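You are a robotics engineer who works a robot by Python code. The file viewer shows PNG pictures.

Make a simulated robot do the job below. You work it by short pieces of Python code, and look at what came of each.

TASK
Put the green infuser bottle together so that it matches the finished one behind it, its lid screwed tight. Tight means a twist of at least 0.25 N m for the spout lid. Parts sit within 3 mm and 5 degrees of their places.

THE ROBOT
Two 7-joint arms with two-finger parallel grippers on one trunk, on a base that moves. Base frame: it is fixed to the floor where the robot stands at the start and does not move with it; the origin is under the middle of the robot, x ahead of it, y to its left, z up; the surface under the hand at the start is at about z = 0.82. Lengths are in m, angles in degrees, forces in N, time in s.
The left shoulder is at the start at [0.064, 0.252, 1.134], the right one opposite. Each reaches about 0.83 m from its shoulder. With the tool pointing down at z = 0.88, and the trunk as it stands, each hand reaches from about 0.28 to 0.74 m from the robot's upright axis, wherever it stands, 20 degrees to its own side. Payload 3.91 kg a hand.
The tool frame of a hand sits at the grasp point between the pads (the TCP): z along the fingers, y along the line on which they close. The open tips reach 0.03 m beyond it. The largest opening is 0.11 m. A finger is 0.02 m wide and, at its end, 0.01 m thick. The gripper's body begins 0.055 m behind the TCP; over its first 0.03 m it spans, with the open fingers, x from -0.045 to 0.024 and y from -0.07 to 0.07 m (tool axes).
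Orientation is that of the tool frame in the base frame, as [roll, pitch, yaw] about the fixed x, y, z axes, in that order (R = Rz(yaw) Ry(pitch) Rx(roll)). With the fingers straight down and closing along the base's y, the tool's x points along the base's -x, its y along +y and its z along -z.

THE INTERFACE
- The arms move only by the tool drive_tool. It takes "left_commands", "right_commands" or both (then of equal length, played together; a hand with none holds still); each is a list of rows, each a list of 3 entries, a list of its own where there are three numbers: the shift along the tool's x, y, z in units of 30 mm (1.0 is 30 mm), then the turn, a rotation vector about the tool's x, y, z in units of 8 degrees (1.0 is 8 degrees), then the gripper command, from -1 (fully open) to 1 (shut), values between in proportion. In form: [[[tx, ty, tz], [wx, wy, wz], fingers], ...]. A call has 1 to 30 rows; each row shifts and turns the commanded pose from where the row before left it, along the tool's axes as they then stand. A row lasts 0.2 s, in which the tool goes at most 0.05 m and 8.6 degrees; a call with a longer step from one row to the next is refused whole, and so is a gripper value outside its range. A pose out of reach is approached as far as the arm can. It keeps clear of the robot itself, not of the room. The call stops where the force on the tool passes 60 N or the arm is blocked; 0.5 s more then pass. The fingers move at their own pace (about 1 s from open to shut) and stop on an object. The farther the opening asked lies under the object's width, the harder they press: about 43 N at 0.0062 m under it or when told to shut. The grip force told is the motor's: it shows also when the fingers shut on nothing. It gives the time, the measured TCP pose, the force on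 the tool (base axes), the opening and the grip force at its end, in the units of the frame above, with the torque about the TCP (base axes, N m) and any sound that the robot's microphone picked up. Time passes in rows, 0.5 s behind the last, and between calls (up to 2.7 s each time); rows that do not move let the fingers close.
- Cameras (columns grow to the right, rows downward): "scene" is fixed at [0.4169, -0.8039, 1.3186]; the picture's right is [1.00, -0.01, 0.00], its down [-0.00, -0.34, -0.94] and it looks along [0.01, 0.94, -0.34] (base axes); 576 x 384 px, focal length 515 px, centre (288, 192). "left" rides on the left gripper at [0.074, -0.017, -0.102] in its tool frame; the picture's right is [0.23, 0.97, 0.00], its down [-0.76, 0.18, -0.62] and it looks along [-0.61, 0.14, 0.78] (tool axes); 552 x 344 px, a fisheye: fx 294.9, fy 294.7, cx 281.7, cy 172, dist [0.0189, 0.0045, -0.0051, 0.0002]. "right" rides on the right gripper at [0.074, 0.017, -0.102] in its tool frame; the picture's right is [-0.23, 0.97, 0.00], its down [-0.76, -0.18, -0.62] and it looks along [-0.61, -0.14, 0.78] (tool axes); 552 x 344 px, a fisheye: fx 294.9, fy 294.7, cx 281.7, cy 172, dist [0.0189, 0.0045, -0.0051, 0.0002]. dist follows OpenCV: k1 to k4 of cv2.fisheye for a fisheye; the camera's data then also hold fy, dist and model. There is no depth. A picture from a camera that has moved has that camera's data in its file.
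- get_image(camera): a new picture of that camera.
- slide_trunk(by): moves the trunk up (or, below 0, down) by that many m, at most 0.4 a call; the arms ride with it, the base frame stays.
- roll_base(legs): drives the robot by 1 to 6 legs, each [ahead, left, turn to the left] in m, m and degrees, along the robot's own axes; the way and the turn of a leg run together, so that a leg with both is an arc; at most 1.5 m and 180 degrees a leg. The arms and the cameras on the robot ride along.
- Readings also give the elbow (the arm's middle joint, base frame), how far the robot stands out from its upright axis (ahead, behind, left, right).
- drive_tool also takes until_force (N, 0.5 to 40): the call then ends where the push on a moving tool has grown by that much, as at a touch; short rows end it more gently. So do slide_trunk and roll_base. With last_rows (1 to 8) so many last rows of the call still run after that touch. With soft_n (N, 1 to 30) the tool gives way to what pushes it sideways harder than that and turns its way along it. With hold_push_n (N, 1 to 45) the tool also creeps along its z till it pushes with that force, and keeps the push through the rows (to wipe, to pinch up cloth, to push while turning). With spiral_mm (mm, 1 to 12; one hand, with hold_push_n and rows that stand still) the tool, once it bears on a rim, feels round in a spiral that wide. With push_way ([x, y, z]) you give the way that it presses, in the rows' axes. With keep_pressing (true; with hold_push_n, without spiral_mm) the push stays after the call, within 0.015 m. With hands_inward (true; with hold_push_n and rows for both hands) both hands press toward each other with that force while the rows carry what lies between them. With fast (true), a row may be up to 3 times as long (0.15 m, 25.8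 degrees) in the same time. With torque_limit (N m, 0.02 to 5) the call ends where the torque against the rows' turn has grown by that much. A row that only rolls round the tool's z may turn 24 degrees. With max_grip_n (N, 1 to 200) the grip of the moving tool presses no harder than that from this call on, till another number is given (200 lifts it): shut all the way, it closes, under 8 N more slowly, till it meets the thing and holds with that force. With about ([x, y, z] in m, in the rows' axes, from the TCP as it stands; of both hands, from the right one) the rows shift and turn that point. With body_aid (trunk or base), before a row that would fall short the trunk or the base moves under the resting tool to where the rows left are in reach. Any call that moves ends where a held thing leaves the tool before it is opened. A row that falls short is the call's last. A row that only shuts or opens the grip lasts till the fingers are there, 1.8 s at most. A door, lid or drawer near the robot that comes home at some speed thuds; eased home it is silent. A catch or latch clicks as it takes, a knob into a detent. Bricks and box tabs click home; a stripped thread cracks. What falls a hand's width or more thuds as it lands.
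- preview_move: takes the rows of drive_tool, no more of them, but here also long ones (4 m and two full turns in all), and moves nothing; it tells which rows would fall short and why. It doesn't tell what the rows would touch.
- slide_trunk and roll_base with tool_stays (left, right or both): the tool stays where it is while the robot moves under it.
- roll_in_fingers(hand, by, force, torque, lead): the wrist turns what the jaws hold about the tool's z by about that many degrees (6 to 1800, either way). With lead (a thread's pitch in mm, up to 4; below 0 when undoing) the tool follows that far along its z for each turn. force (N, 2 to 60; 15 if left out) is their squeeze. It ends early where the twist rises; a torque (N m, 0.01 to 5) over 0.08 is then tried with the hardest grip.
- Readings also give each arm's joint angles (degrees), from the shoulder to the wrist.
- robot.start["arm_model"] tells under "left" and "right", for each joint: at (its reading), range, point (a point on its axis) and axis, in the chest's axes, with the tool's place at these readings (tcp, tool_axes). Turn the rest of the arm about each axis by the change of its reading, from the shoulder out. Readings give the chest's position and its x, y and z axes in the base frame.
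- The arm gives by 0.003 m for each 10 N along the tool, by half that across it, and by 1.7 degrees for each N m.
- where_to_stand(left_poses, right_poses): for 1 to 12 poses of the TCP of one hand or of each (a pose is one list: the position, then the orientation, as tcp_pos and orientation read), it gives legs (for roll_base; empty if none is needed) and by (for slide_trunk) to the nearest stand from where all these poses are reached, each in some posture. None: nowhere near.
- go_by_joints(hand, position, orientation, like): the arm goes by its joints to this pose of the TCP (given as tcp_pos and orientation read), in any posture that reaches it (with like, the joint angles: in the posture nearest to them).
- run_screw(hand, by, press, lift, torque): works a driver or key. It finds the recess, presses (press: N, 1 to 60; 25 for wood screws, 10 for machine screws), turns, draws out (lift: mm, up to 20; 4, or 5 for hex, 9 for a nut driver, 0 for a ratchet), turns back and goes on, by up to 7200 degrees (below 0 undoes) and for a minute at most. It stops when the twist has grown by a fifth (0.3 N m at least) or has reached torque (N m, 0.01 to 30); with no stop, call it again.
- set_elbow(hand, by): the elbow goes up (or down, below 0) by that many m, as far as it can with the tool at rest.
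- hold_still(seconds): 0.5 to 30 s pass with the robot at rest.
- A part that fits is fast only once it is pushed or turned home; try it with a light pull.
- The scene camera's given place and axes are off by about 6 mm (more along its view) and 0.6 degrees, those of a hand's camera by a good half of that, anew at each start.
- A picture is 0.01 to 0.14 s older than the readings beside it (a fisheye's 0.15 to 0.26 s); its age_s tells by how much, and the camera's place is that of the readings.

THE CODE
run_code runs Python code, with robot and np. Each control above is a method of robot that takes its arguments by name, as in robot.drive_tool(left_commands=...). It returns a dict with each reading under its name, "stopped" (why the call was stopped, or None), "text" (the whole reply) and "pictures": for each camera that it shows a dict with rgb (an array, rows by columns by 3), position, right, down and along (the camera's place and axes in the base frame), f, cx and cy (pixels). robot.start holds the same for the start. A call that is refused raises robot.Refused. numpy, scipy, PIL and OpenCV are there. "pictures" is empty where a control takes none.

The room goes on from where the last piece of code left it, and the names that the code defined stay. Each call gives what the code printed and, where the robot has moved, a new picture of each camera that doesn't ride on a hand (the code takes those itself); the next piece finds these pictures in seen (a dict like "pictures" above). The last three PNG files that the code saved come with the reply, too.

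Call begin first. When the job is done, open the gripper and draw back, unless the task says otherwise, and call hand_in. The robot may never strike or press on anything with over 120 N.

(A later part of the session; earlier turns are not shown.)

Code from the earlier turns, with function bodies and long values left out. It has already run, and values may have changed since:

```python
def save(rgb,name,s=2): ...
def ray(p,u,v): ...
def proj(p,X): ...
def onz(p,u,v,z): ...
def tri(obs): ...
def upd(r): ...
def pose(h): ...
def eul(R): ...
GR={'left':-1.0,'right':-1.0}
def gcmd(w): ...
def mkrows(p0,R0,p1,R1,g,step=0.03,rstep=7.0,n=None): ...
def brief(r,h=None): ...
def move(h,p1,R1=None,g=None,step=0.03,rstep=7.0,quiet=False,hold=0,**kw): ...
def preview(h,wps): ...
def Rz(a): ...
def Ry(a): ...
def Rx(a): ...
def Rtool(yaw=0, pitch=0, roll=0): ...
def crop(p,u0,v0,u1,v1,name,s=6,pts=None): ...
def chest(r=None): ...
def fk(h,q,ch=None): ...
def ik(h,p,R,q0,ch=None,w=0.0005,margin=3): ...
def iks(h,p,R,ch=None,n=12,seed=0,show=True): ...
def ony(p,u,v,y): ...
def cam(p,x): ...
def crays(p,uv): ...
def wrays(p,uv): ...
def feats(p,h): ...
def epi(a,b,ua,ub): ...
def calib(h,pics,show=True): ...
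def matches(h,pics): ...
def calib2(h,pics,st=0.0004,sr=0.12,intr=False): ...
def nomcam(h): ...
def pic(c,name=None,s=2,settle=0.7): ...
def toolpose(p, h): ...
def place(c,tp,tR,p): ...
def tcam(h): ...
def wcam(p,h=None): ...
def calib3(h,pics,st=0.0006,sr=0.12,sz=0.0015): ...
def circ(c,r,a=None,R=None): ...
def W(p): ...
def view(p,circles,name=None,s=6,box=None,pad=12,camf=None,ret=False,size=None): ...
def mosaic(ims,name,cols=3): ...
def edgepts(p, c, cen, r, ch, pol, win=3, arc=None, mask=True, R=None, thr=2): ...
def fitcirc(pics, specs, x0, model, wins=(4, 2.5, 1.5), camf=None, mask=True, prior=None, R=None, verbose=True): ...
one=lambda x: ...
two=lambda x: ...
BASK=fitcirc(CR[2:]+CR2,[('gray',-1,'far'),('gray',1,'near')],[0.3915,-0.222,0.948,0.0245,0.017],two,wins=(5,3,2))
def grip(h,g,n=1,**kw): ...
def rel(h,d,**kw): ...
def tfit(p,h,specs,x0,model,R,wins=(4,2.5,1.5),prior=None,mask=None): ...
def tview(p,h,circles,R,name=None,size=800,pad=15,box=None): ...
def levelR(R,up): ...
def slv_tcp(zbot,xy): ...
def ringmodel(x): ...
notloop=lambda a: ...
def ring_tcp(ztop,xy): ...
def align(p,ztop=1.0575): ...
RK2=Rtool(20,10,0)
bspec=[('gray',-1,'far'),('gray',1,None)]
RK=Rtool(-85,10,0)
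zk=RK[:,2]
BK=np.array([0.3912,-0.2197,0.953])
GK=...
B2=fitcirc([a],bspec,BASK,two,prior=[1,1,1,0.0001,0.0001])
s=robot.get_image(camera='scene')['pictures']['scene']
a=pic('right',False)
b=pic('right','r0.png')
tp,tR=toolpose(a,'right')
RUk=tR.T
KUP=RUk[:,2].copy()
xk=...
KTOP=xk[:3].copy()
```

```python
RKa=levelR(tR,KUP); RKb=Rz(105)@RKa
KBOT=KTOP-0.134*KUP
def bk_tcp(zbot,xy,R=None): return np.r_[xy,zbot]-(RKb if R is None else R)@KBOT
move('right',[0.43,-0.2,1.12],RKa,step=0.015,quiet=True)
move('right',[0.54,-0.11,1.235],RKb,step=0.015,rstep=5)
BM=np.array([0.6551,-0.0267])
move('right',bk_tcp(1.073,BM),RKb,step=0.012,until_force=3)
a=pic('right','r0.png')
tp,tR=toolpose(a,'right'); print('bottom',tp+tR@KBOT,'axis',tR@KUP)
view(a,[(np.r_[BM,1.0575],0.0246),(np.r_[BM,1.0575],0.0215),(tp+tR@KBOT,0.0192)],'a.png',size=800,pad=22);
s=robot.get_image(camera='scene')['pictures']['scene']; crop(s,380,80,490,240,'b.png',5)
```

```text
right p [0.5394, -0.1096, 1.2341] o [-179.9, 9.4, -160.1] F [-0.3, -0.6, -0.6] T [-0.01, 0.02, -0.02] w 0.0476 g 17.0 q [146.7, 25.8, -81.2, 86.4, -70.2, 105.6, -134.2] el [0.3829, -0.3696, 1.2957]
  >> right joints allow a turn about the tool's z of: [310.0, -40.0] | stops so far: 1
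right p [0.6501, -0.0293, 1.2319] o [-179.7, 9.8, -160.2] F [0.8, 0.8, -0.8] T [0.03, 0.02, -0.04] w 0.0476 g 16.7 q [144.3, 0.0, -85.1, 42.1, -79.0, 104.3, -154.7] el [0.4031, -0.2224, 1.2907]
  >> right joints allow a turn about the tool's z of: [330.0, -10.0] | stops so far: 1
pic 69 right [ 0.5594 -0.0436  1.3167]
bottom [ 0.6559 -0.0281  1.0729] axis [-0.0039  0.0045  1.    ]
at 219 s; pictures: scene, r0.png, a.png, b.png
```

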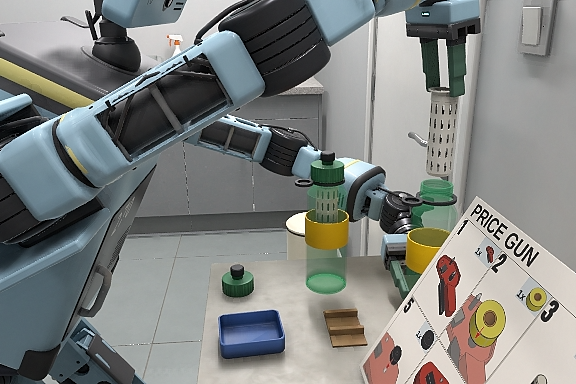

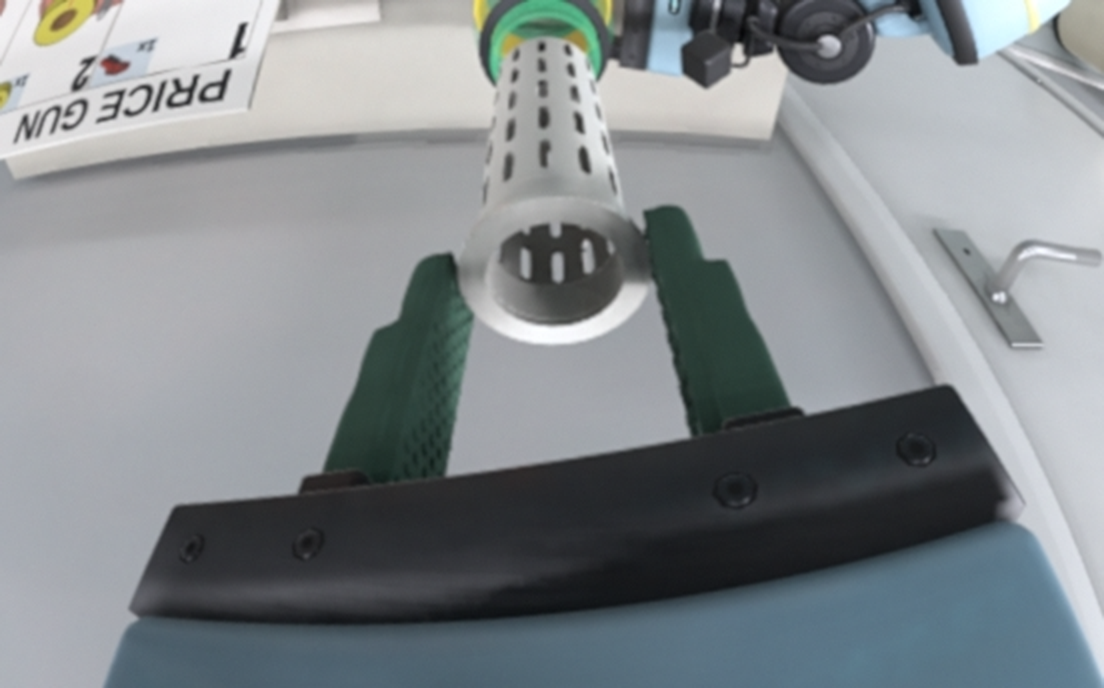

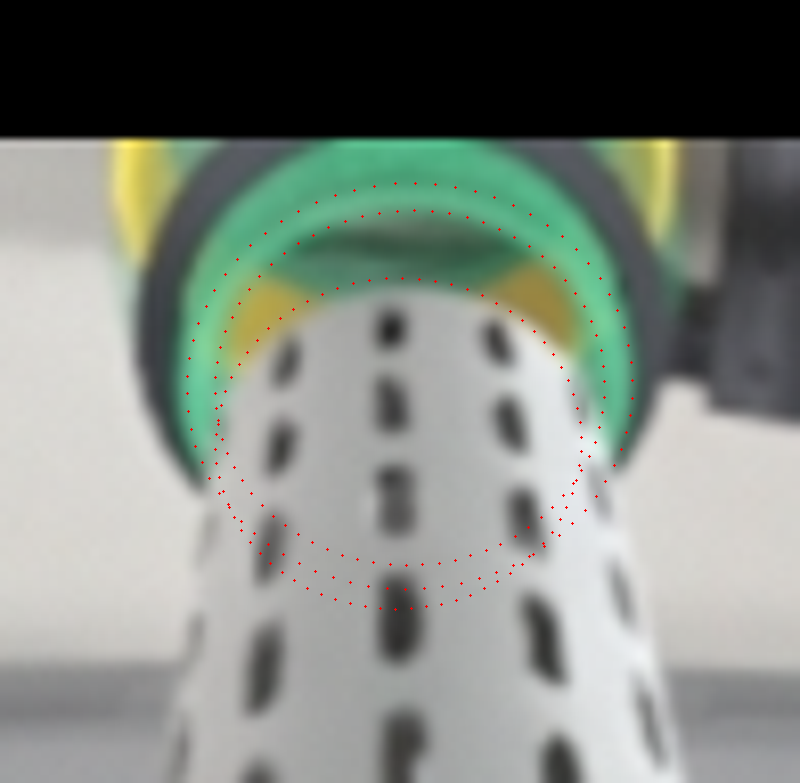

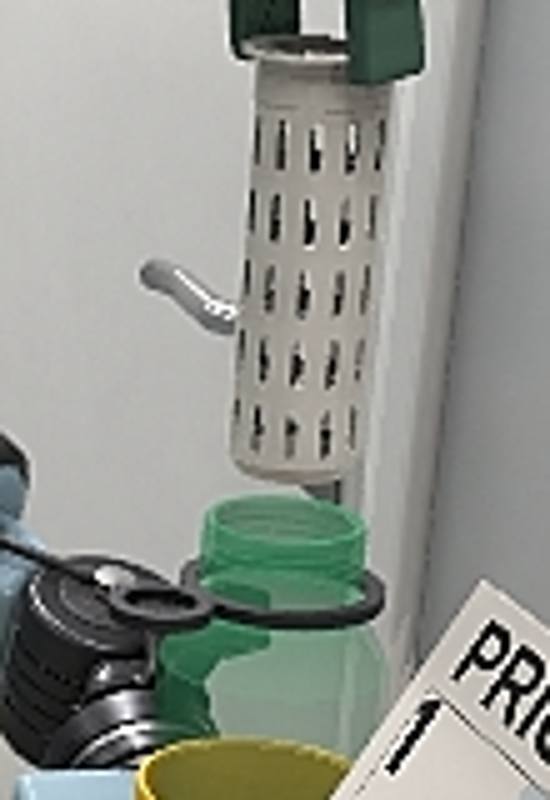

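```python
rel('right',[-0.001,0.0008,-0.012],step=0.003,until_force=3)
a=pic('right','r0.png')
tp,tR=toolpose(a,'right'); print('bottom',tp+tR@KBOT,'axis',tR@KUP)
view(a,[(np.r_[BM,1.0575],0.0246),(np.r_[BM,1.0575],0.0215),(tp+tR@KBOT,0.0192)],'a.png',size=800,pad=16);
s=robot.get_image(camera='scene')['pictures']['scene']; crop(s,400,150,480,220,'b.png',9)
```

```text
right p [0.65, -0.0276, 1.2194] o [-179.8, 9.8, -160.3] F [-0.9, 0.9, 0.0] T [-0.02, 0.0, 0.0] w 0.0476 g 17.0 q [143.2, 1.4, -85.2, 45.5, -79.1, 103.2, -153.0] el [0.4129, -0.2295, 1.2867]
  >> right joints allow a turn about the tool's z of: [330.0, -20.0] | stops so far: 1
pic 70 right [ 0.5588 -0.0433  1.3045]
bottom [ 0.6558 -0.027   1.0608] axis [-0.0054  0.003   1.    ]
at 221 s; pictures: scene, r0.png, a.png, b.png
```

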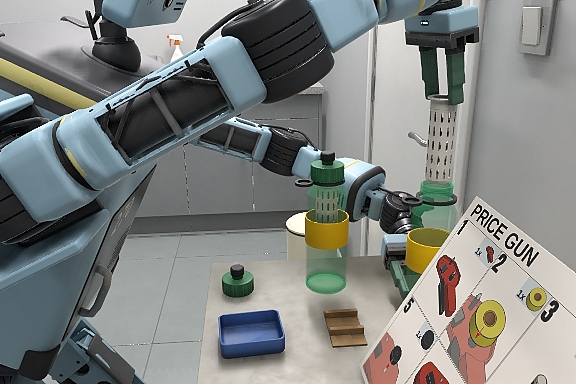

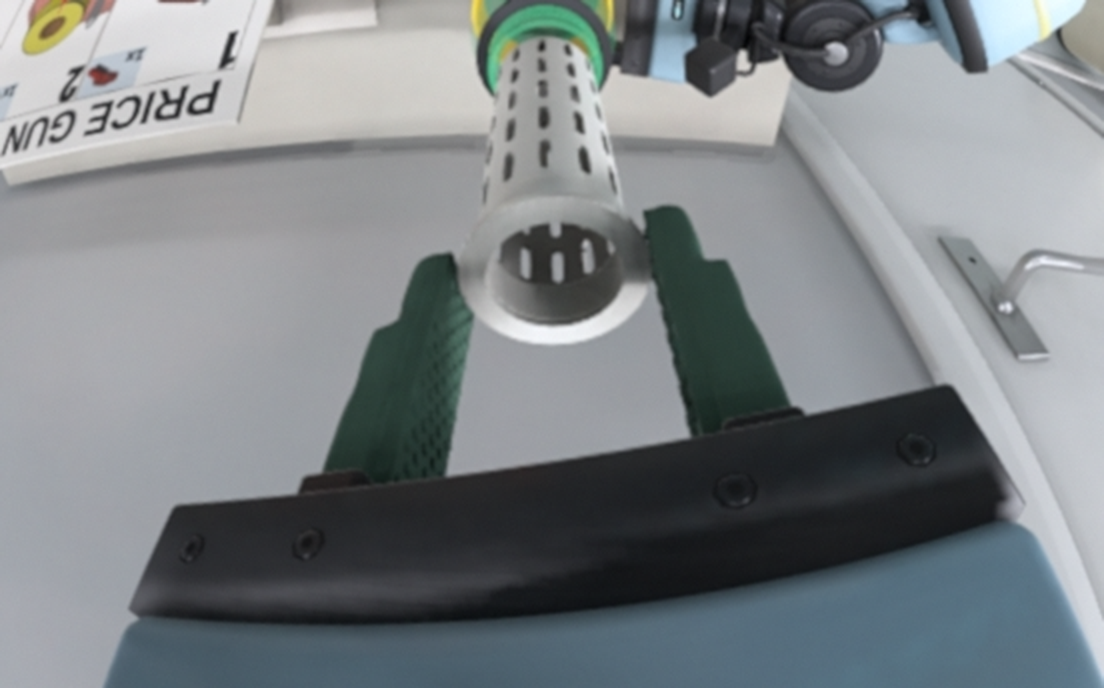

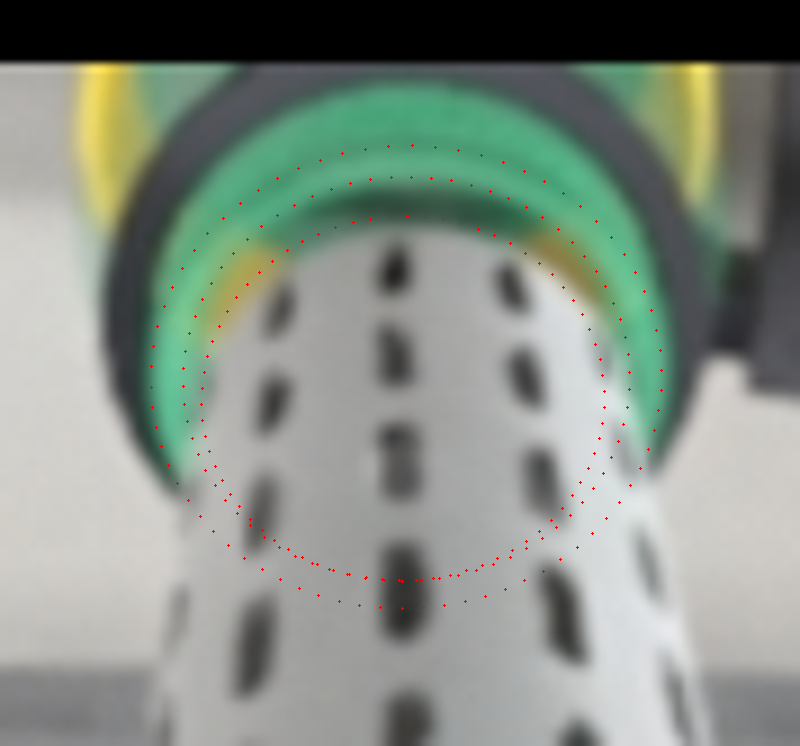

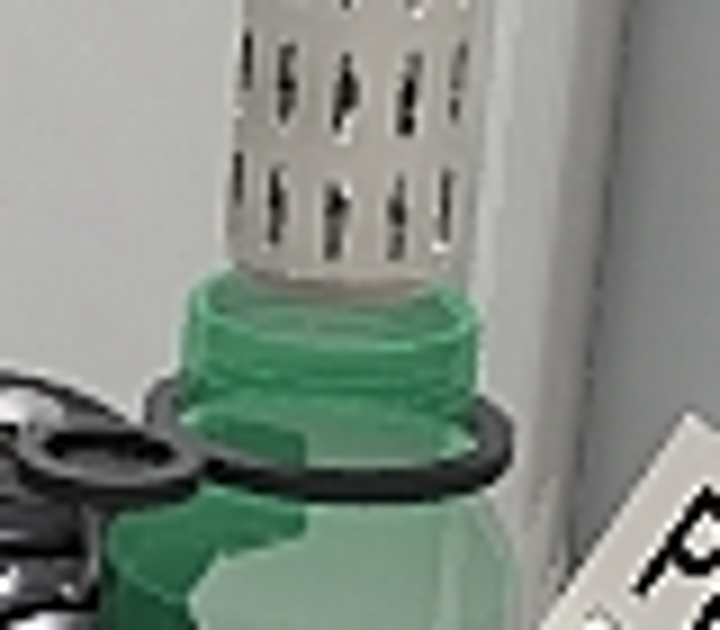

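```python
rel('right',[-0.001,0,0],quiet=True)
r=rel('right',[0,0,-0.02],step=0.002,until_force=2.5)
if not r['stopped']:
    p0,R0=pose('right'); Rl=levelR(R0,KUP)
    r=move('right',np.r_[BM,1.09]-Rl@KTOP,Rl,step=0.005,until_force=3)
a=pic('right','r0.png')
tp,tR=toolpose(a,'right'); print('top',tp+tR@KTOP,'bottom',tp+tR@KBOT,'axis',tR@KUP)
view(a,[(np.r_[BM,1.0575],0.0246),(np.r_[BM,1.0575],0.0215)],'a.png',size=800,pad=30);
```

```text
right p [0.6486, -0.0287, 1.1984] o [-179.9, 9.7, -160.3] F [0.4, -1.4, -1.4] T [-0.13, -0.06, 0.01] w 0.0476 g 17.0 q [141.3, 3.4, -85.4, 50.4, -79.4, 101.4, -150.4] el [0.4149, -0.2447, 1.2742]
  >> right joints allow a turn about the tool's z of: [330.0, -20.0] | stops so far: 1
right p [0.6504, -0.0272, 1.1137] o [179.8, 9.5, -160.4] F [0.1, -0.7, 0.0] T [0.0, -0.01, 0.01] w 0.0476 g 17.0 q [134.3, 8.7, -89.1, 63.2, -81.4, 92.9, -144.3] el [0.4329, -0.2727, 1.2396]
  >> right joints allow a turn about the tool's z of: [320.0, -20.0] | stops so far: 1
pic 71 right [ 0.5602 -0.043   1.2   ]
top [ 0.6555 -0.026   1.0896] bottom [ 0.6551 -0.0257  0.9556] axis [ 0.0024 -0.0017  1.    ]
at 230 s; pictures: scene, r0.png, a.png
```

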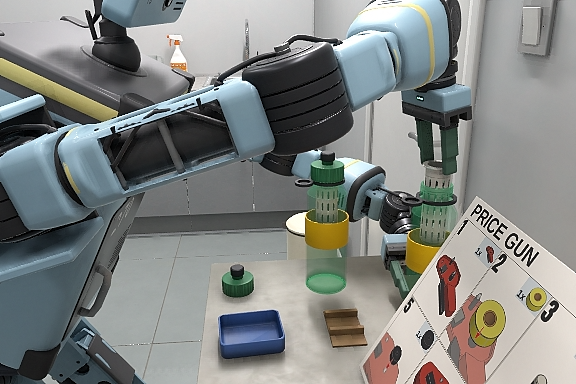

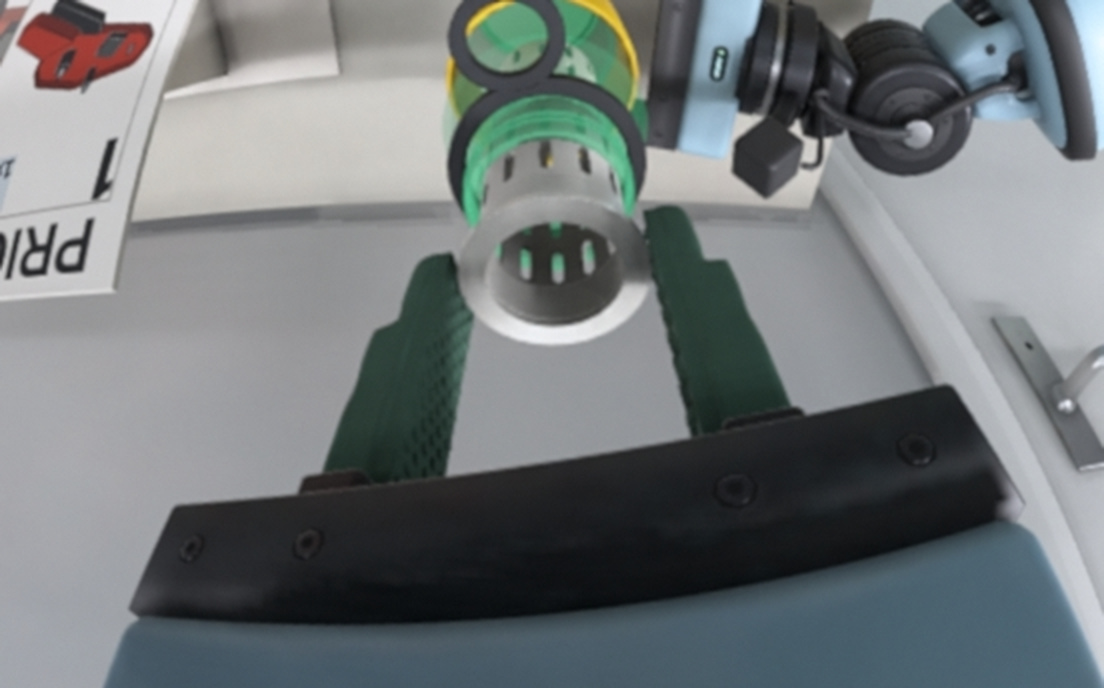

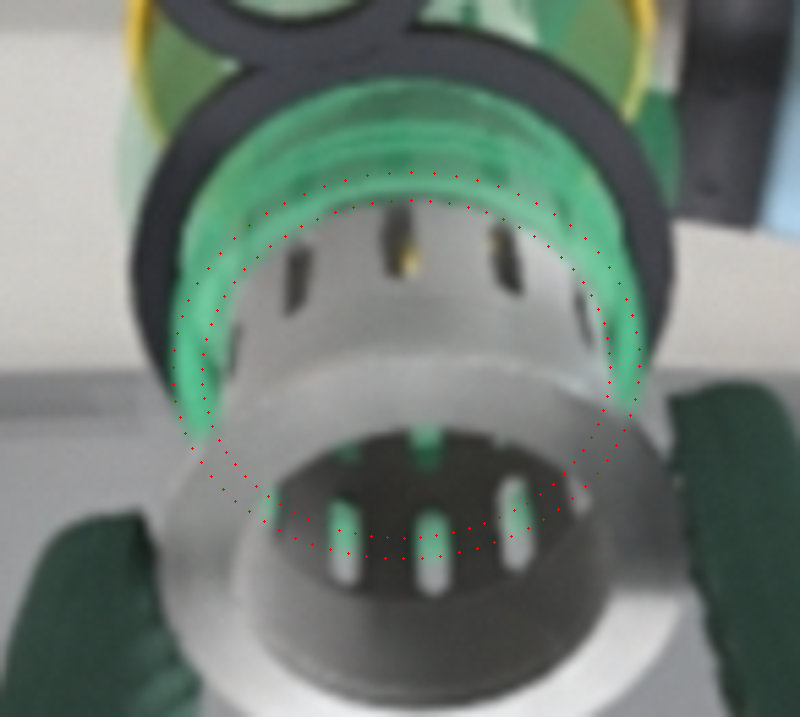

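```python
r=rel('right',[-0.0003,-0.0006,-0.018],step=0.003,until_force=3)
if not r['stopped']: r=rel('right',[0,0,-0.017],step=0.0015,until_force=3)
a=pic('right','r0.png')
tp,tR=toolpose(a,'right'); print('top',tp+tR@KTOP,'bottom',tp+tR@KBOT,'axis',tR@KUP)
s=robot.get_image(camera='scene')['pictures']['scene']; crop(s,400,150,480,220,'b.png',9)
```

```text
right p [0.6503, -0.0283, 1.0954] o [179.8, 9.5, -160.4] F [0.1, 0.2, -0.4] T [-0.02, 0.04, -0.01] w 0.0476 g 16.7 q [132.9, 9.6, -89.7, 65.5, -82.4, 91.4, -143.3] el [0.4324, -0.2781, 1.2291]
  >> right joints allow a turn about the tool's z of: [320.0, -30.0] | stops so far: 1
right p [0.65, -0.0289, 1.0896] o [179.8, 9.5, -160.4] F [-1.1, -0.5, -0.7] T [0.02, 0.02, -0.01] w 0.0476 g 16.5 q [132.2, 9.7, -90.0, 65.9, -82.8, 90.8, -143.0] el [0.4323, -0.2777, 1.2267]
STOPPED: stopped in row 7 (right hand): the force on the tool changed by as much as was asked; the commanded pose now lies on the row's line, as far along as the tool got
  >> right joints allow a turn about the tool's z of: [320.0, -30.0] | stops so far: 1 | stopped in row 7 (right hand): the force on the tool changed by as much as was asked; the commanded pose now lies on the row's line, as far along as the tool got
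pic 72 right [ 0.5591 -0.0432  1.1764]
top [ 0.6547 -0.0271  1.0654] bottom [ 0.6544 -0.0269  0.9314] axis [ 0.0026 -0.001   1.    ]
at 234 s; pictures: scene, r0.png, b.png
```

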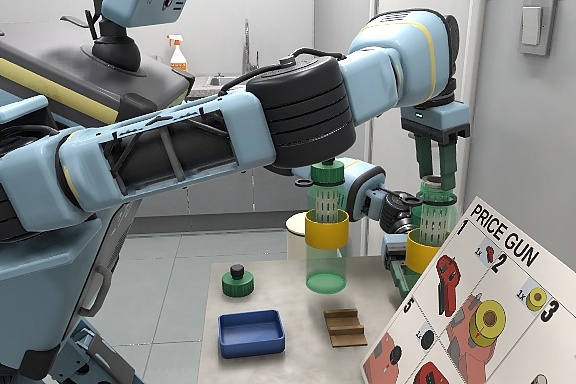

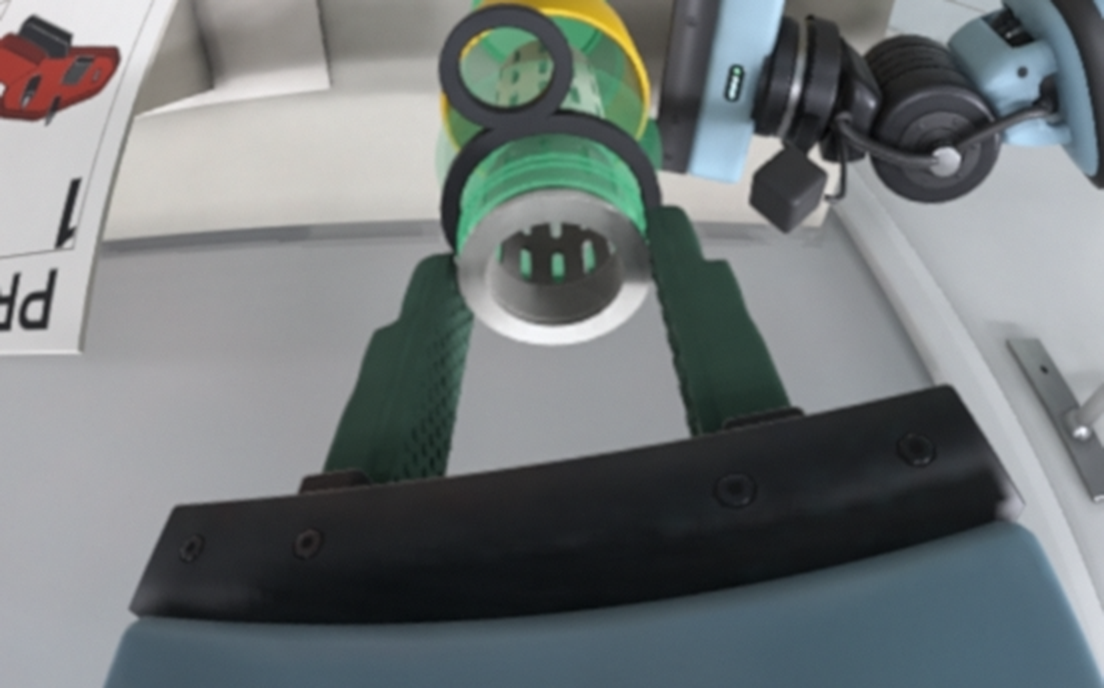

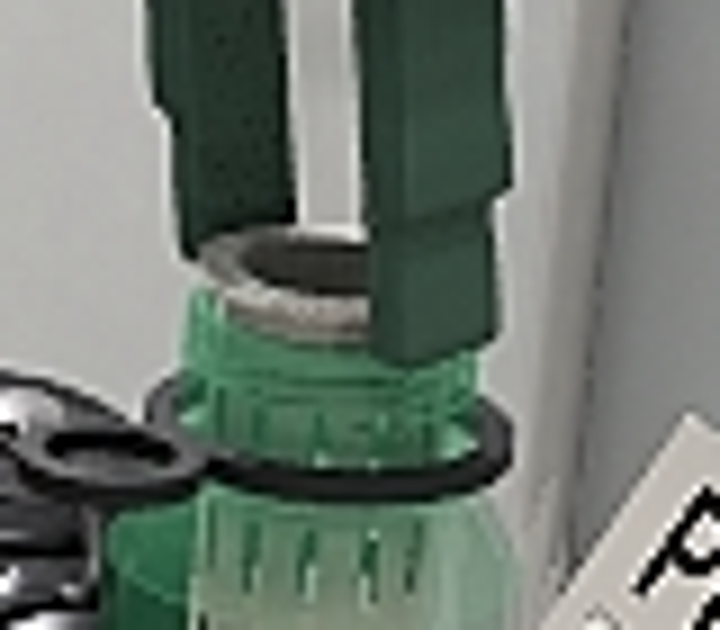

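```python
grip('right',gcmd(0.068),3)
a=pic('right',False)
rel('right',[0,0,0.025],step=0.01)
b=pic('right','r0.png')
fspec=[('gray',-1,'far'),('gray',1,None)]
s=robot.get_image(camera='scene')['pictures']['scene']; crop(s,400,150,480,220,'b.png',9)
fl=lambda z:[(np.r_[BM,z],0.0242),(np.r_[BM,z],0.0171)]
mosaic([view(q,fl(1.060),size=600,pad=20) for q in (a,b)],'a.png')
```

```text
right p [0.6501, -0.0289, 1.0896] o [179.8, 9.5, -160.4] F [-0.1, -0.3, 0.0] T [-0.01, -0.01, 0.0] w 0.0682 g 0.0 q [132.2, 9.7, -90.0, 65.9, -82.8, 90.8, -143.0] el [0.4323, -0.2777, 1.2267]
  >> right joints allow a turn about the tool's z of: [320.0, -30.0] | stops so far: 1
pic 73 right [ 0.5592 -0.0432  1.1764]
right p [0.6507, -0.0278, 1.1135] o [179.7, 9.5, -160.4] F [0.3, -0.3, 0.2] T [0.0, 0.02, -0.01] w 0.0682 g 0.1 q [134.2, 8.8, -88.8, 63.4, -81.7, 93.1, -144.2] el [0.4317, -0.2732, 1.2366]
  >> right joints allow a turn about the tool's z of: [320.0, -20.0] | stops so far: 1
pic 74 right [ 0.5591 -0.0432  1.2002]
at 237 s; pictures: scene, r0.png, b.png, a.png
```

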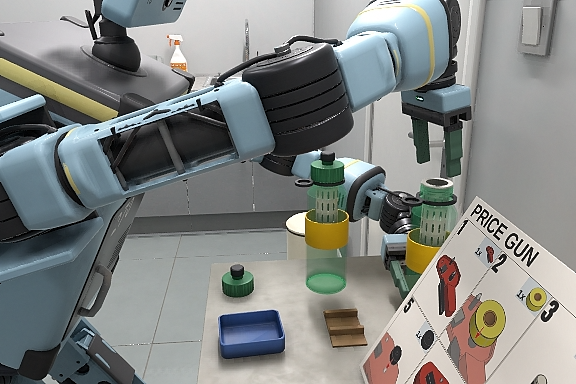

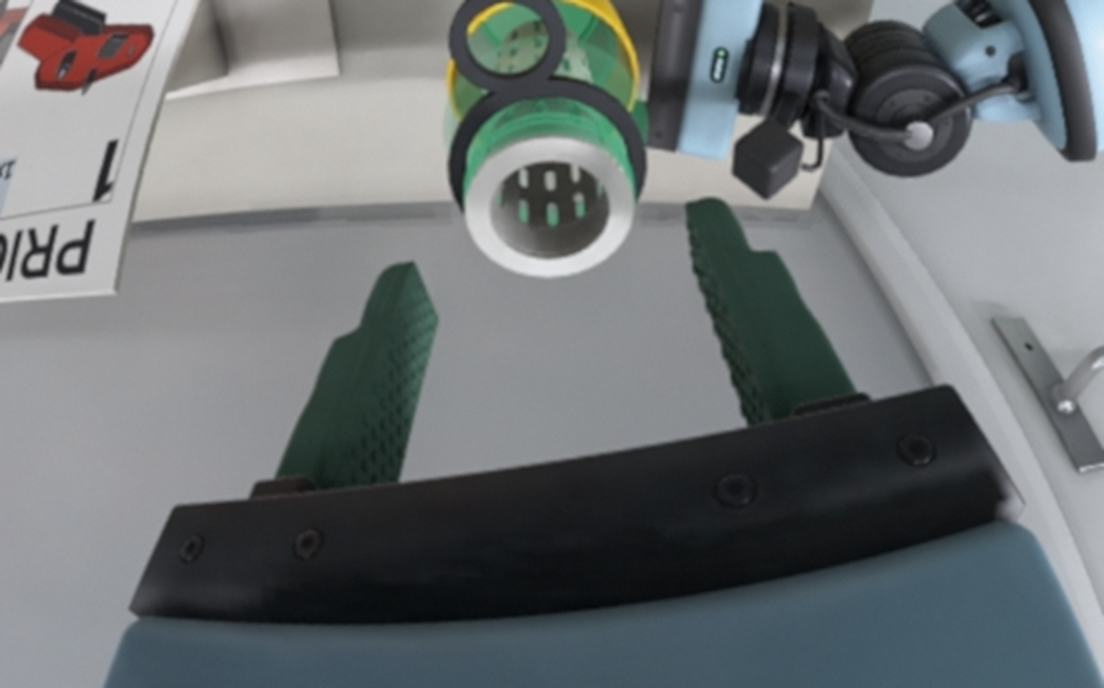

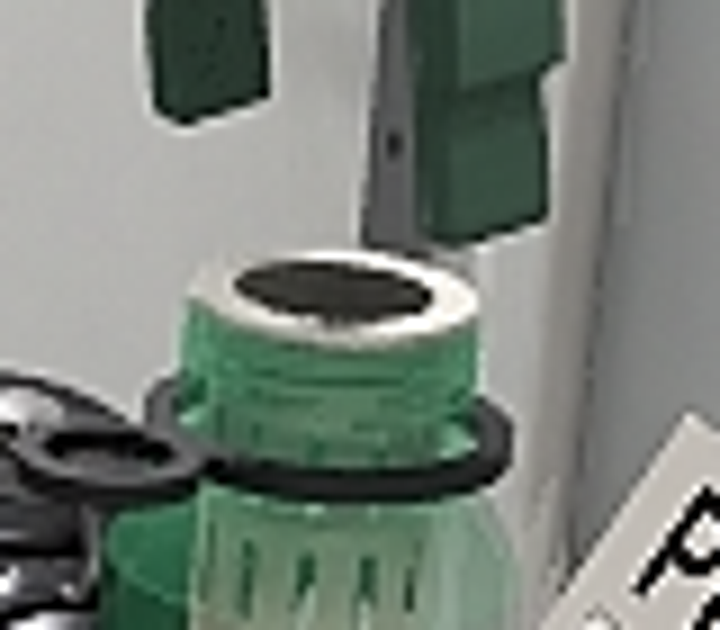

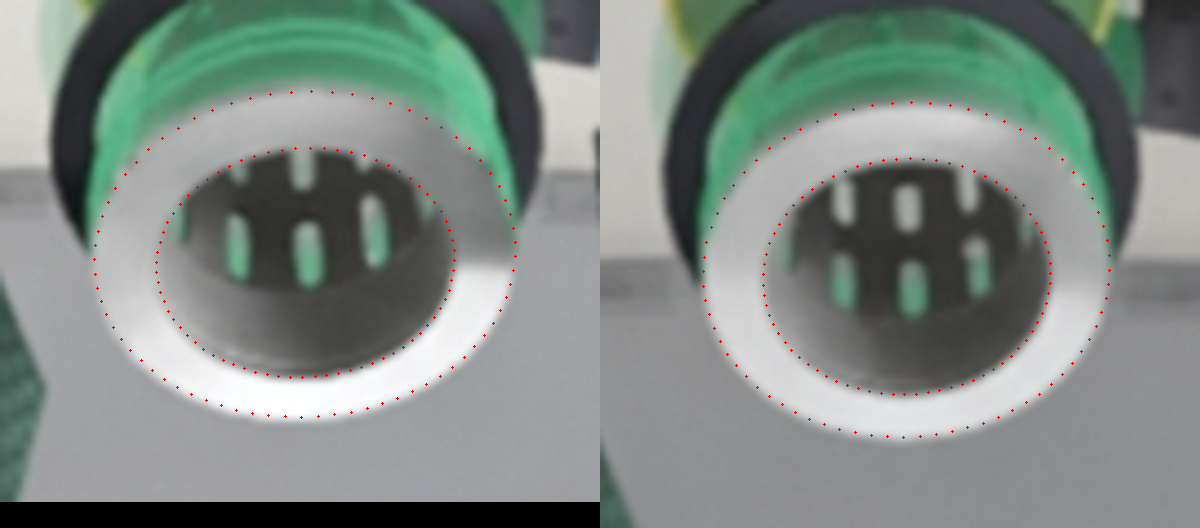

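```python
move('right',np.r_[BM,1.10],Rtool(10,0,0),g=gcmd(0.036),hold=3)
r=rel('right',[0,0,-0.016],step=0.001,until_force=8)
print('tip z',pose('right')[0][2]-0.0295)
rel('right',[0,0,0.06],step=0.015,quiet=True)
LIDP=np.array([0.3205,0.0622,0.848])
for yaw in (0,-90,45):
    RL=Rtool(yaw,0,0)
    print(yaw); preview('right',[([0.50,-0.10,1.15],RL),([0.36,-0.06,1.05],RL),([0.3205,0.0622,0.95],RL),([0.3205,0.0622,0.856],RL)])
```

```text
right p [0.6547, -0.0262, 1.1001] o [180.0, 0.1, -170.0] F [0.1, -0.5, 0.0] T [0.01, 0.03, 0.0] w 0.0414 g 0.1 q [132.8, 1.8, -90.1, 49.0, -78.2, 100.5, -141.7] el [0.432, -0.2303, 1.2246]
  >> right joints allow a turn about the tool's z of: [320.0, -30.0] | stops so far: 1
right p [0.6543, -0.0275, 1.0912] o [180.0, 0.0, -170.1] F [0.4, -0.4, 1.2] T [0.02, -0.02, -0.01] w 0.0361 g 0.0 q [132.0, 2.2, -90.3, 50.2, -78.6, 99.7, -141.1] el [0.432, -0.2341, 1.22]
STOPPED: stopped in row 17 (right hand): the force on the tool changed by as much as was asked; the commanded pose now lies on the row's line, as far along as the tool got
  >> right joints allow a turn about the tool's z of: [320.0, -30.0] | stops so far: 1 | stopped in row 17 (right hand): the force on the tool changed by as much as was asked; the commanded pose now lies on the row's line, as far along as the tool got
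tip z 1.0616999999999999
0
every row is in reach
-90
every row is in reach
45
every row is in reach
at 244 s; pictures: scene
```

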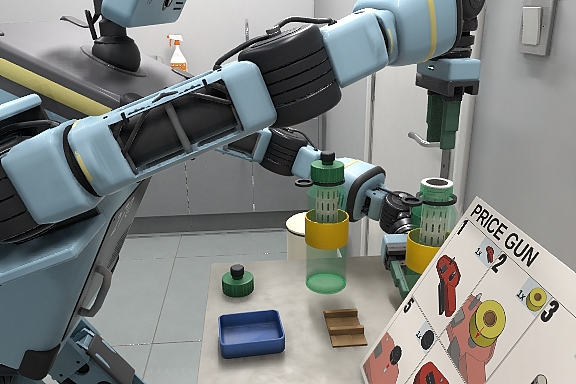

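```python
RL=Rtool(0,0,0)
move('right',[0.50,-0.10,1.15],RL,g=gcmd(0.08),quiet=True)
move('right',[0.38,-0.08,1.07],RL,step=0.025,quiet=True)
move('right',[0.33,-0.02,1.0],RL,step=0.02,quiet=True)
move('right',[0.3205,0.0622,0.93],RL,step=0.015,until_force=5)
a=pic('right','r0.png')
lmodel=lambda x:[([x[0],x[1],x[2]],x[3]),([x[0],x[1],x[2]-0.029],x[3])]
lspec=[('green',-1,'far'),('green',-1,'near')]
L2=fitcirc([a],lspec,[0.3205,0.0622,0.848,0.029],lmodel,prior=[1,1,0.0003,0.001])
view(a,lmodel(L2),'a.png',size=600,pad=20);
```

```text
right p [0.3181, 0.0636, 0.9294] o [-179.9, -0.2, -179.9] F [-0.3, 0.2, -0.4] T [0.05, 0.01, -0.02] w 0.08 g 0.1 q [130.1, -2.3, -101.5, 118.6, -83.5, 73.4, -61.6] el [0.435, -0.2084, 1.207]
  >> right joints allow a turn about the tool's z of: [240.0, -110.0] | stops so far: 1
pic 75 right [0.2444 0.0797 1.0322]
[0.3192 0.0623 0.8479 0.0283] n 79 med px 0.21
at 254 s; pictures: scene, r0.png, a.png
```

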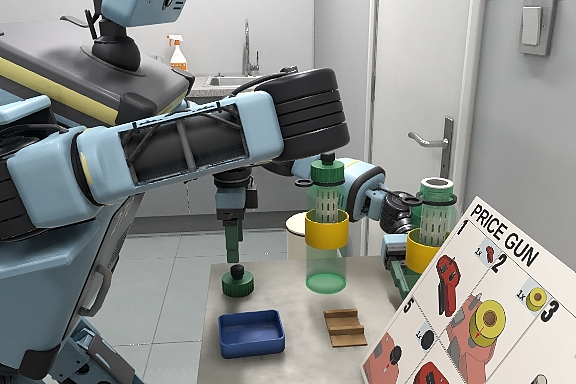

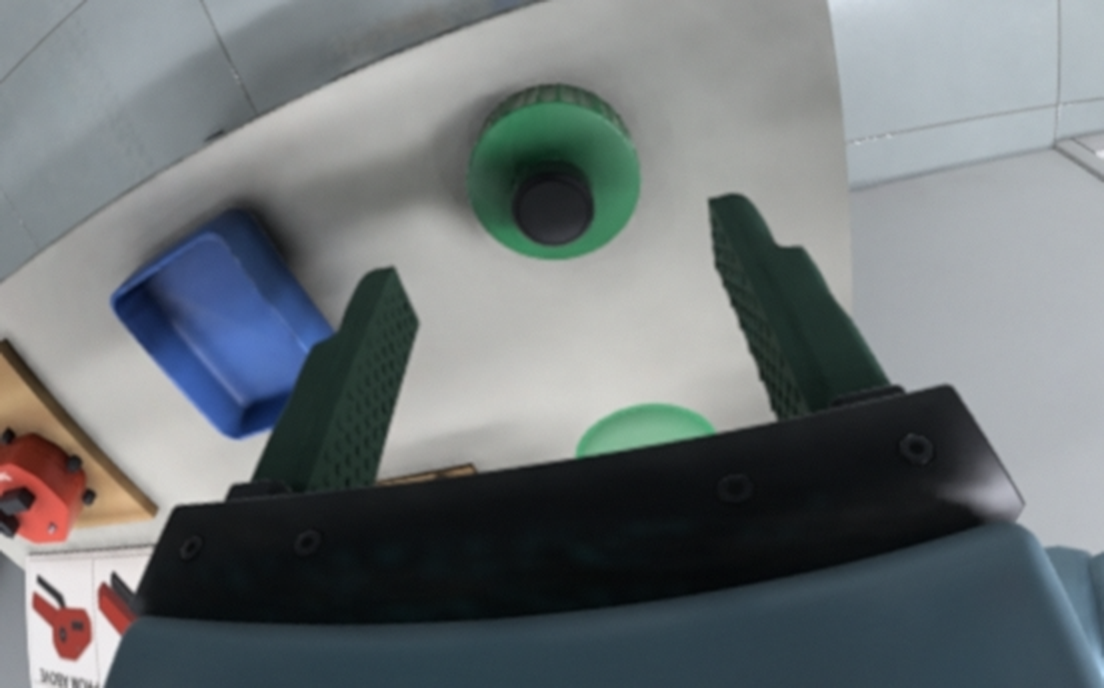

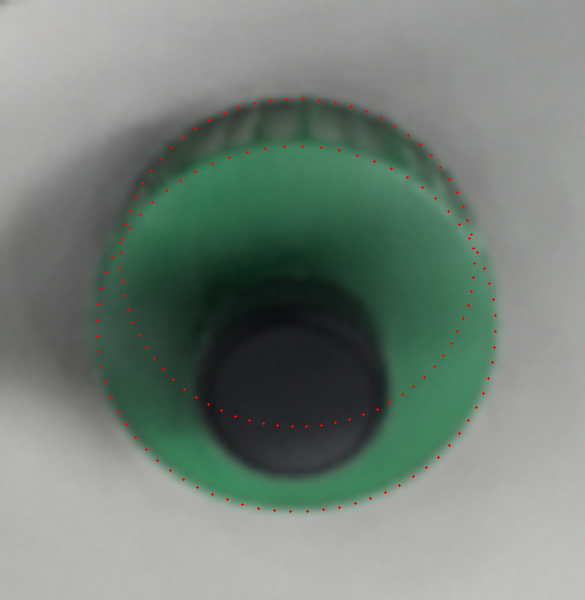

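```python
move('right',[0.3198,0.0622,0.856],RL,step=0.008,until_force=4)
lspec=[('green',-1,lambda a,az:np.cos(a-az)<0.15),('gray',-1,lambda a,az:np.cos(a-az)>0.3)]
def lidtool(p,x0=[0,0,0.008]):
    tp,tR=toolpose(p,'right')
    x=tfit(p,'right',lspec,list(x0)+[0.0285],lambda x:[(x[:3],x[3]),(x[:3],x[3])],tR.T,prior=[1,1,1,0.0001])
    return x,tR
a=pic('right','r0.png'); xl,tR=lidtool(a)
tview(a,'right',one(xl)+[(xl[:3]+[0,0,0.029],xl[3])],tR.T,'a.png',size=700);
```

```text
right p [0.3228, 0.0604, 0.858] o [179.8, 0.2, 179.7] F [-0.2, 0.8, 0.7] T [0.02, -0.01, 0.0] w 0.08 g 0.0 q [123.1, -4.1, -110.3, 116.7, -94.0, 68.5, -59.4] el [0.4416, -0.1979, 1.1607]
  >> right joints allow a turn about the tool's z of: [230.0, -110.0] | stops so far: 1
pic 76 right [0.248  0.0788 0.9585]
[0.0022 0.0004 0.0102 0.0285] n 57 med px 0.18
at 258 s; pictures: scene, r0.png, a.png
```

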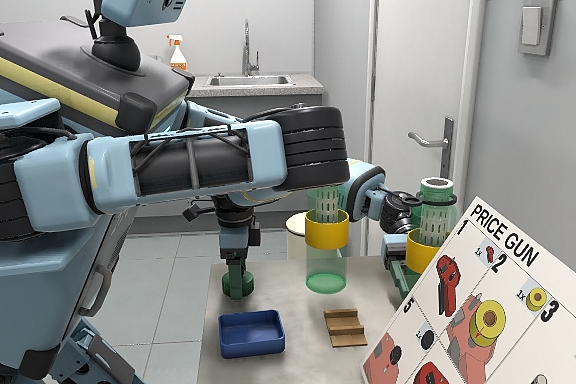

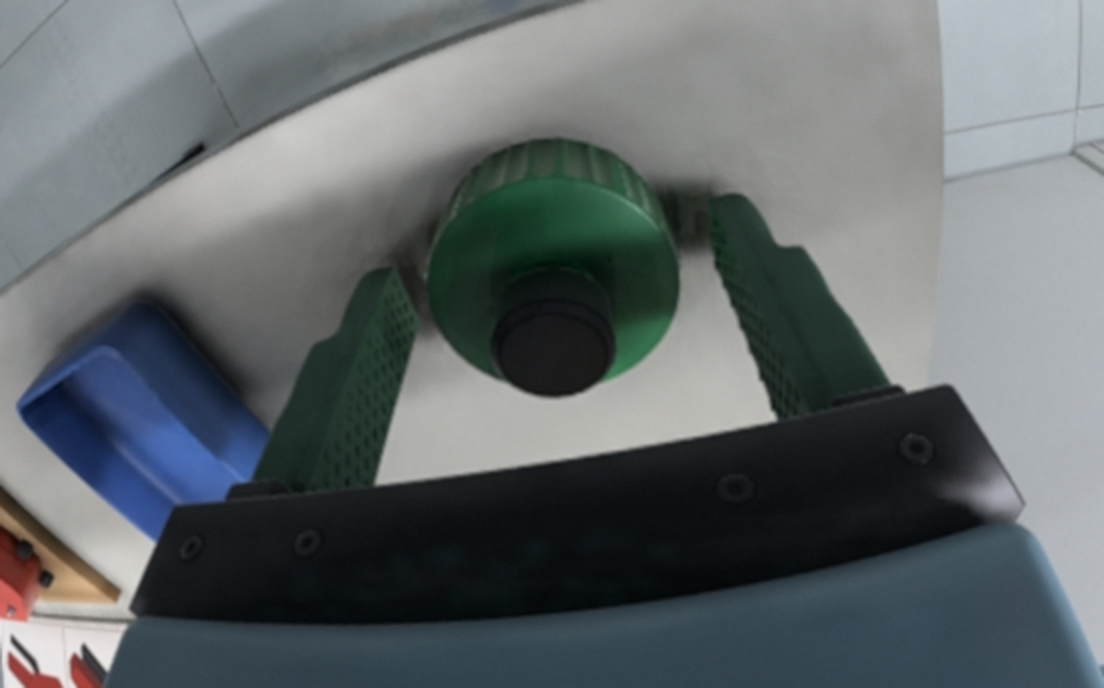

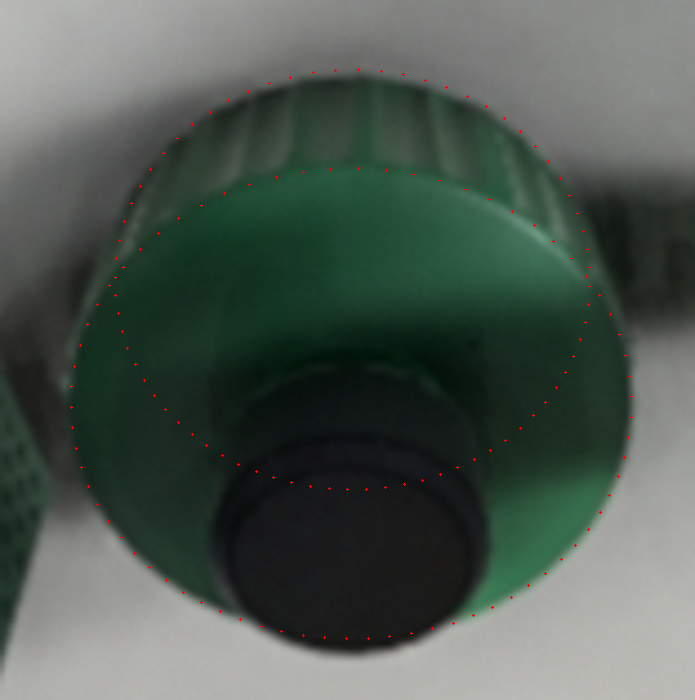

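```python
def trel(h,d,n=1,hold=1,rv=(0,0,0),**kw):
    rows=[[list(map(float,np.array(d)/n/0.03)),list(map(float,np.array(rv)/n/8)),GR[h]]]*n+[[[0,0,0],[0,0,0],GR[h]]]*hold
    return upd(robot.drive_tool(**{h+'_commands':rows},**kw))
for i in range(3):
    trel('right',[xl[0],xl[1],xl[2]-0.008],hold=2)
    a=pic('right',False); xl,tR=lidtool(a)
    if np.hypot(xl[0],xl[1])<0.0004: break
grip('right',1,4,max_grip_n=45)
a=pic('right',False); xl,tR=lidtool(a); LUP=tR.T[:,2].copy(); print('LUP',LUP)
rel('right',[0,0,0.03],step=0.008)
b=pic('right','r0.png'); xl,tR=lidtool(b); LTOP=xl[:3].copy()
mosaic([tview(q,'right',one(xl)+[(xl[:3]+[0,0,0.028],xl[3])],tR.T,size=600) for q in (a,b)],'a.png')
```

```text
pic 77 right [0.2452 0.0776 0.9577]
[0.0001 0.0004 0.0084 0.0285] n 54 med px 0.19
pic 78 right [0.2453 0.0776 0.9577]
[0.0002 0.0004 0.0083 0.0285] n 53 med px 0.2
pic 79 right [0.2443 0.0805 0.9557]
[-0.0008 -0.0005  0.0075  0.0285] n 48 med px 0.11
right p [0.3191, 0.0629, 0.8553] o [179.8, 0.2, 179.7] F [0.0, 0.1, 0.6] T [0.04, 0.0, 0.03] w 0.0576 g 43.1 q [122.8, -4.6, -110.6, 116.7, -94.4, 68.4, -58.8] el [0.438, -0.1972, 1.1592]
  >> right joints allow a turn about the tool's z of: [230.0, -110.0] | stops so far: 1
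pic 80 right [0.2444 0.0805 0.9557]
[-0.0012  0.0004  0.008   0.0285] n 45 med px 0.18
LUP [-0.0023  0.0026 -1.    ]
right p [0.3187, 0.0616, 0.8845] o [179.8, 0.2, 179.7] F [-0.4, -0.8, -0.8] T [-0.01, 0.02, 0.02] w 0.0576 g 43.3 q [125.6, -3.6, -107.6, 118.1, -90.7, 69.8, -59.3] el [0.4412, -0.2049, 1.1797]
  >> right joints allow a turn about the tool's z of: [230.0, -110.0] | stops so far: 1
pic 81 right [0.2434 0.0787 0.9851]
[-0.0013  0.0004  0.0081  0.0285] n 48 med px 0.19
at 266 s; pictures: scene, r0.png, a.png
```

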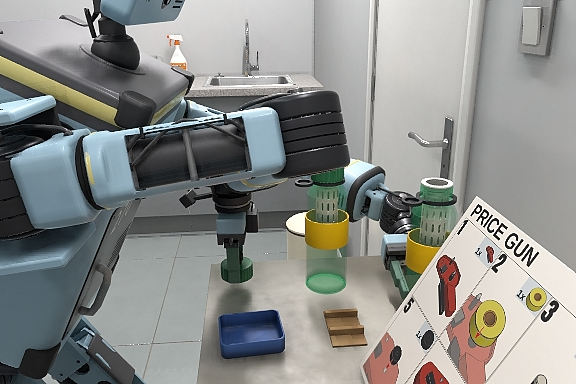

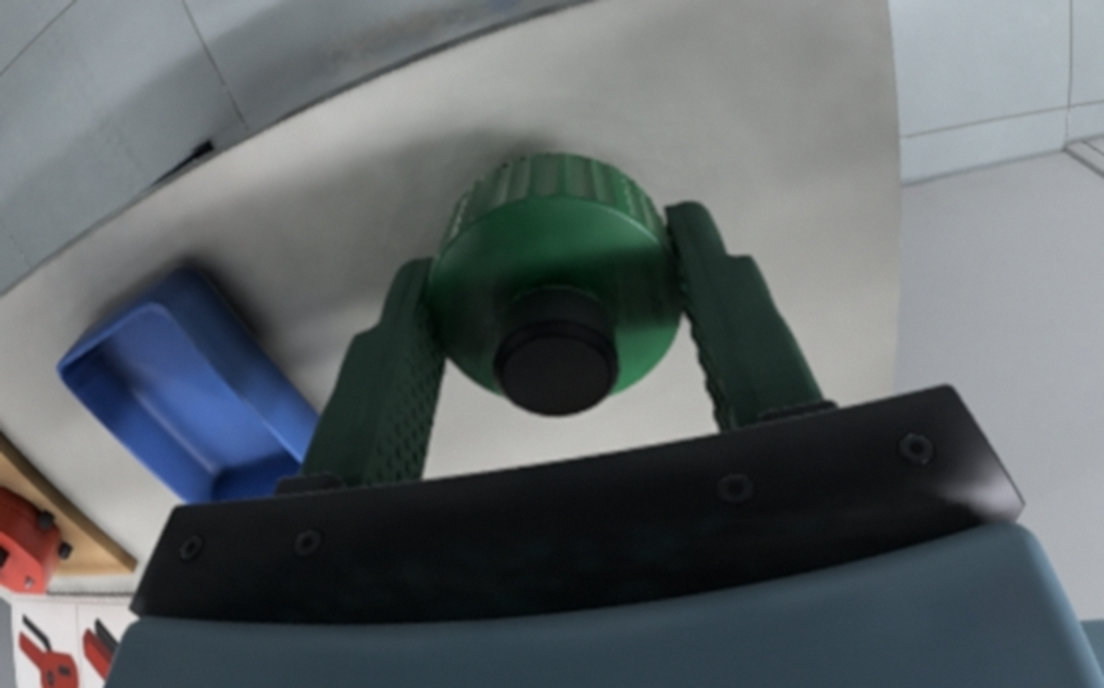

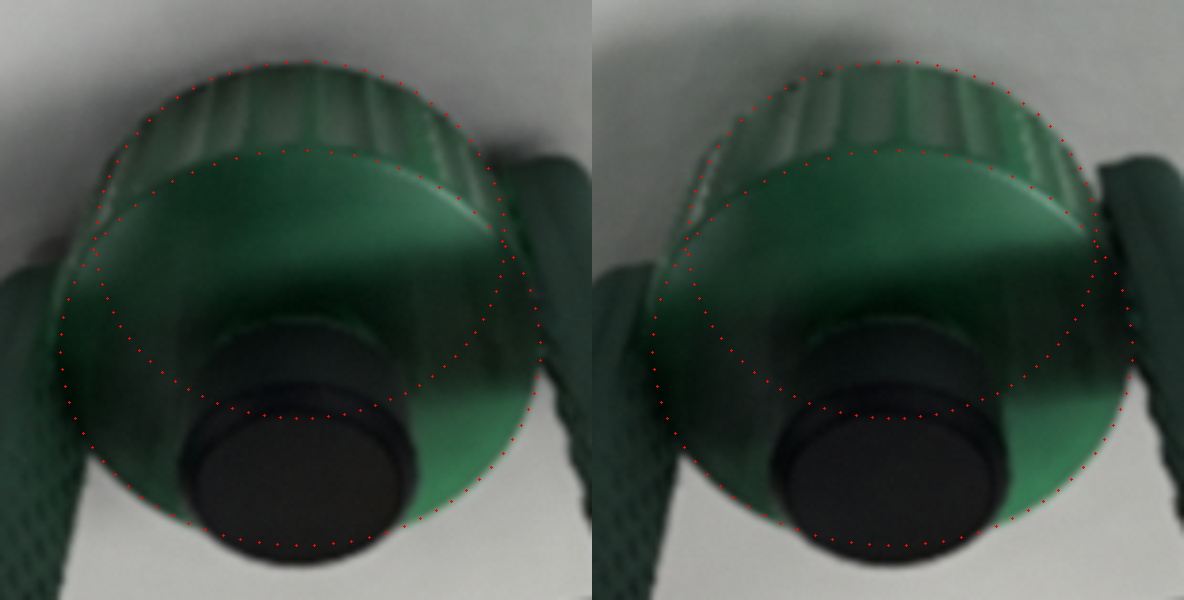

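```python
LTOP=np.array([-0.0012,0.0001,0.008]); LBOT=LTOP+[0,0,0.0285]
move('right',[0.32,0.05,0.96],RL,step=0.02,quiet=True)
move('right',[0.34,-0.03,1.03],RL,step=0.02,quiet=True)
move('right',[0.40,-0.09,1.10],RL,step=0.02,quiet=True)
move('right',[0.52,-0.09,1.16],RL,step=0.025,quiet=True)
RL2=levelR(Rtool(25,0,0),np.array([-0.0015,0.0015,-1]))
def lid_tcp(zbot,xy): return np.r_[xy,zbot]-RL2@LBOT
preview('right',[(lid_tcp(1.10,BM+[0.01,0.005]),RL2),(lid_tcp(1.04,BM),RL2),(lid_tcp(1.04,BM),Rz(-170)@RL2),(lid_tcp(1.04,BM),Rz(-335)@RL2)])
move('right',lid_tcp(1.115,BM+[0.012,0.005]),RL2,step=0.02)
a=pic('right','r0.png')
view(a,fl(1.060),'a.png',size=700,pad=25);
```

```text
every row is in reach
right p [0.6662, -0.0227, 1.1511] o [179.8, -0.3, -155.0] F [0.2, 0.2, -0.5] T [0.02, 0.0, 0.01] w 0.0576 g 42.8 q [136.8, -7.3, -88.8, 28.9, -78.7, 106.7, -166.9] el [0.4194, -0.1831, 1.2495]
  >> right joints allow a turn about the tool's z of: [340.0, 0.0] | stops so far: 1
pic 82 right [ 0.5921 -0.038   1.2525]
at 275 s; pictures: scene, r0.png, a.png
```

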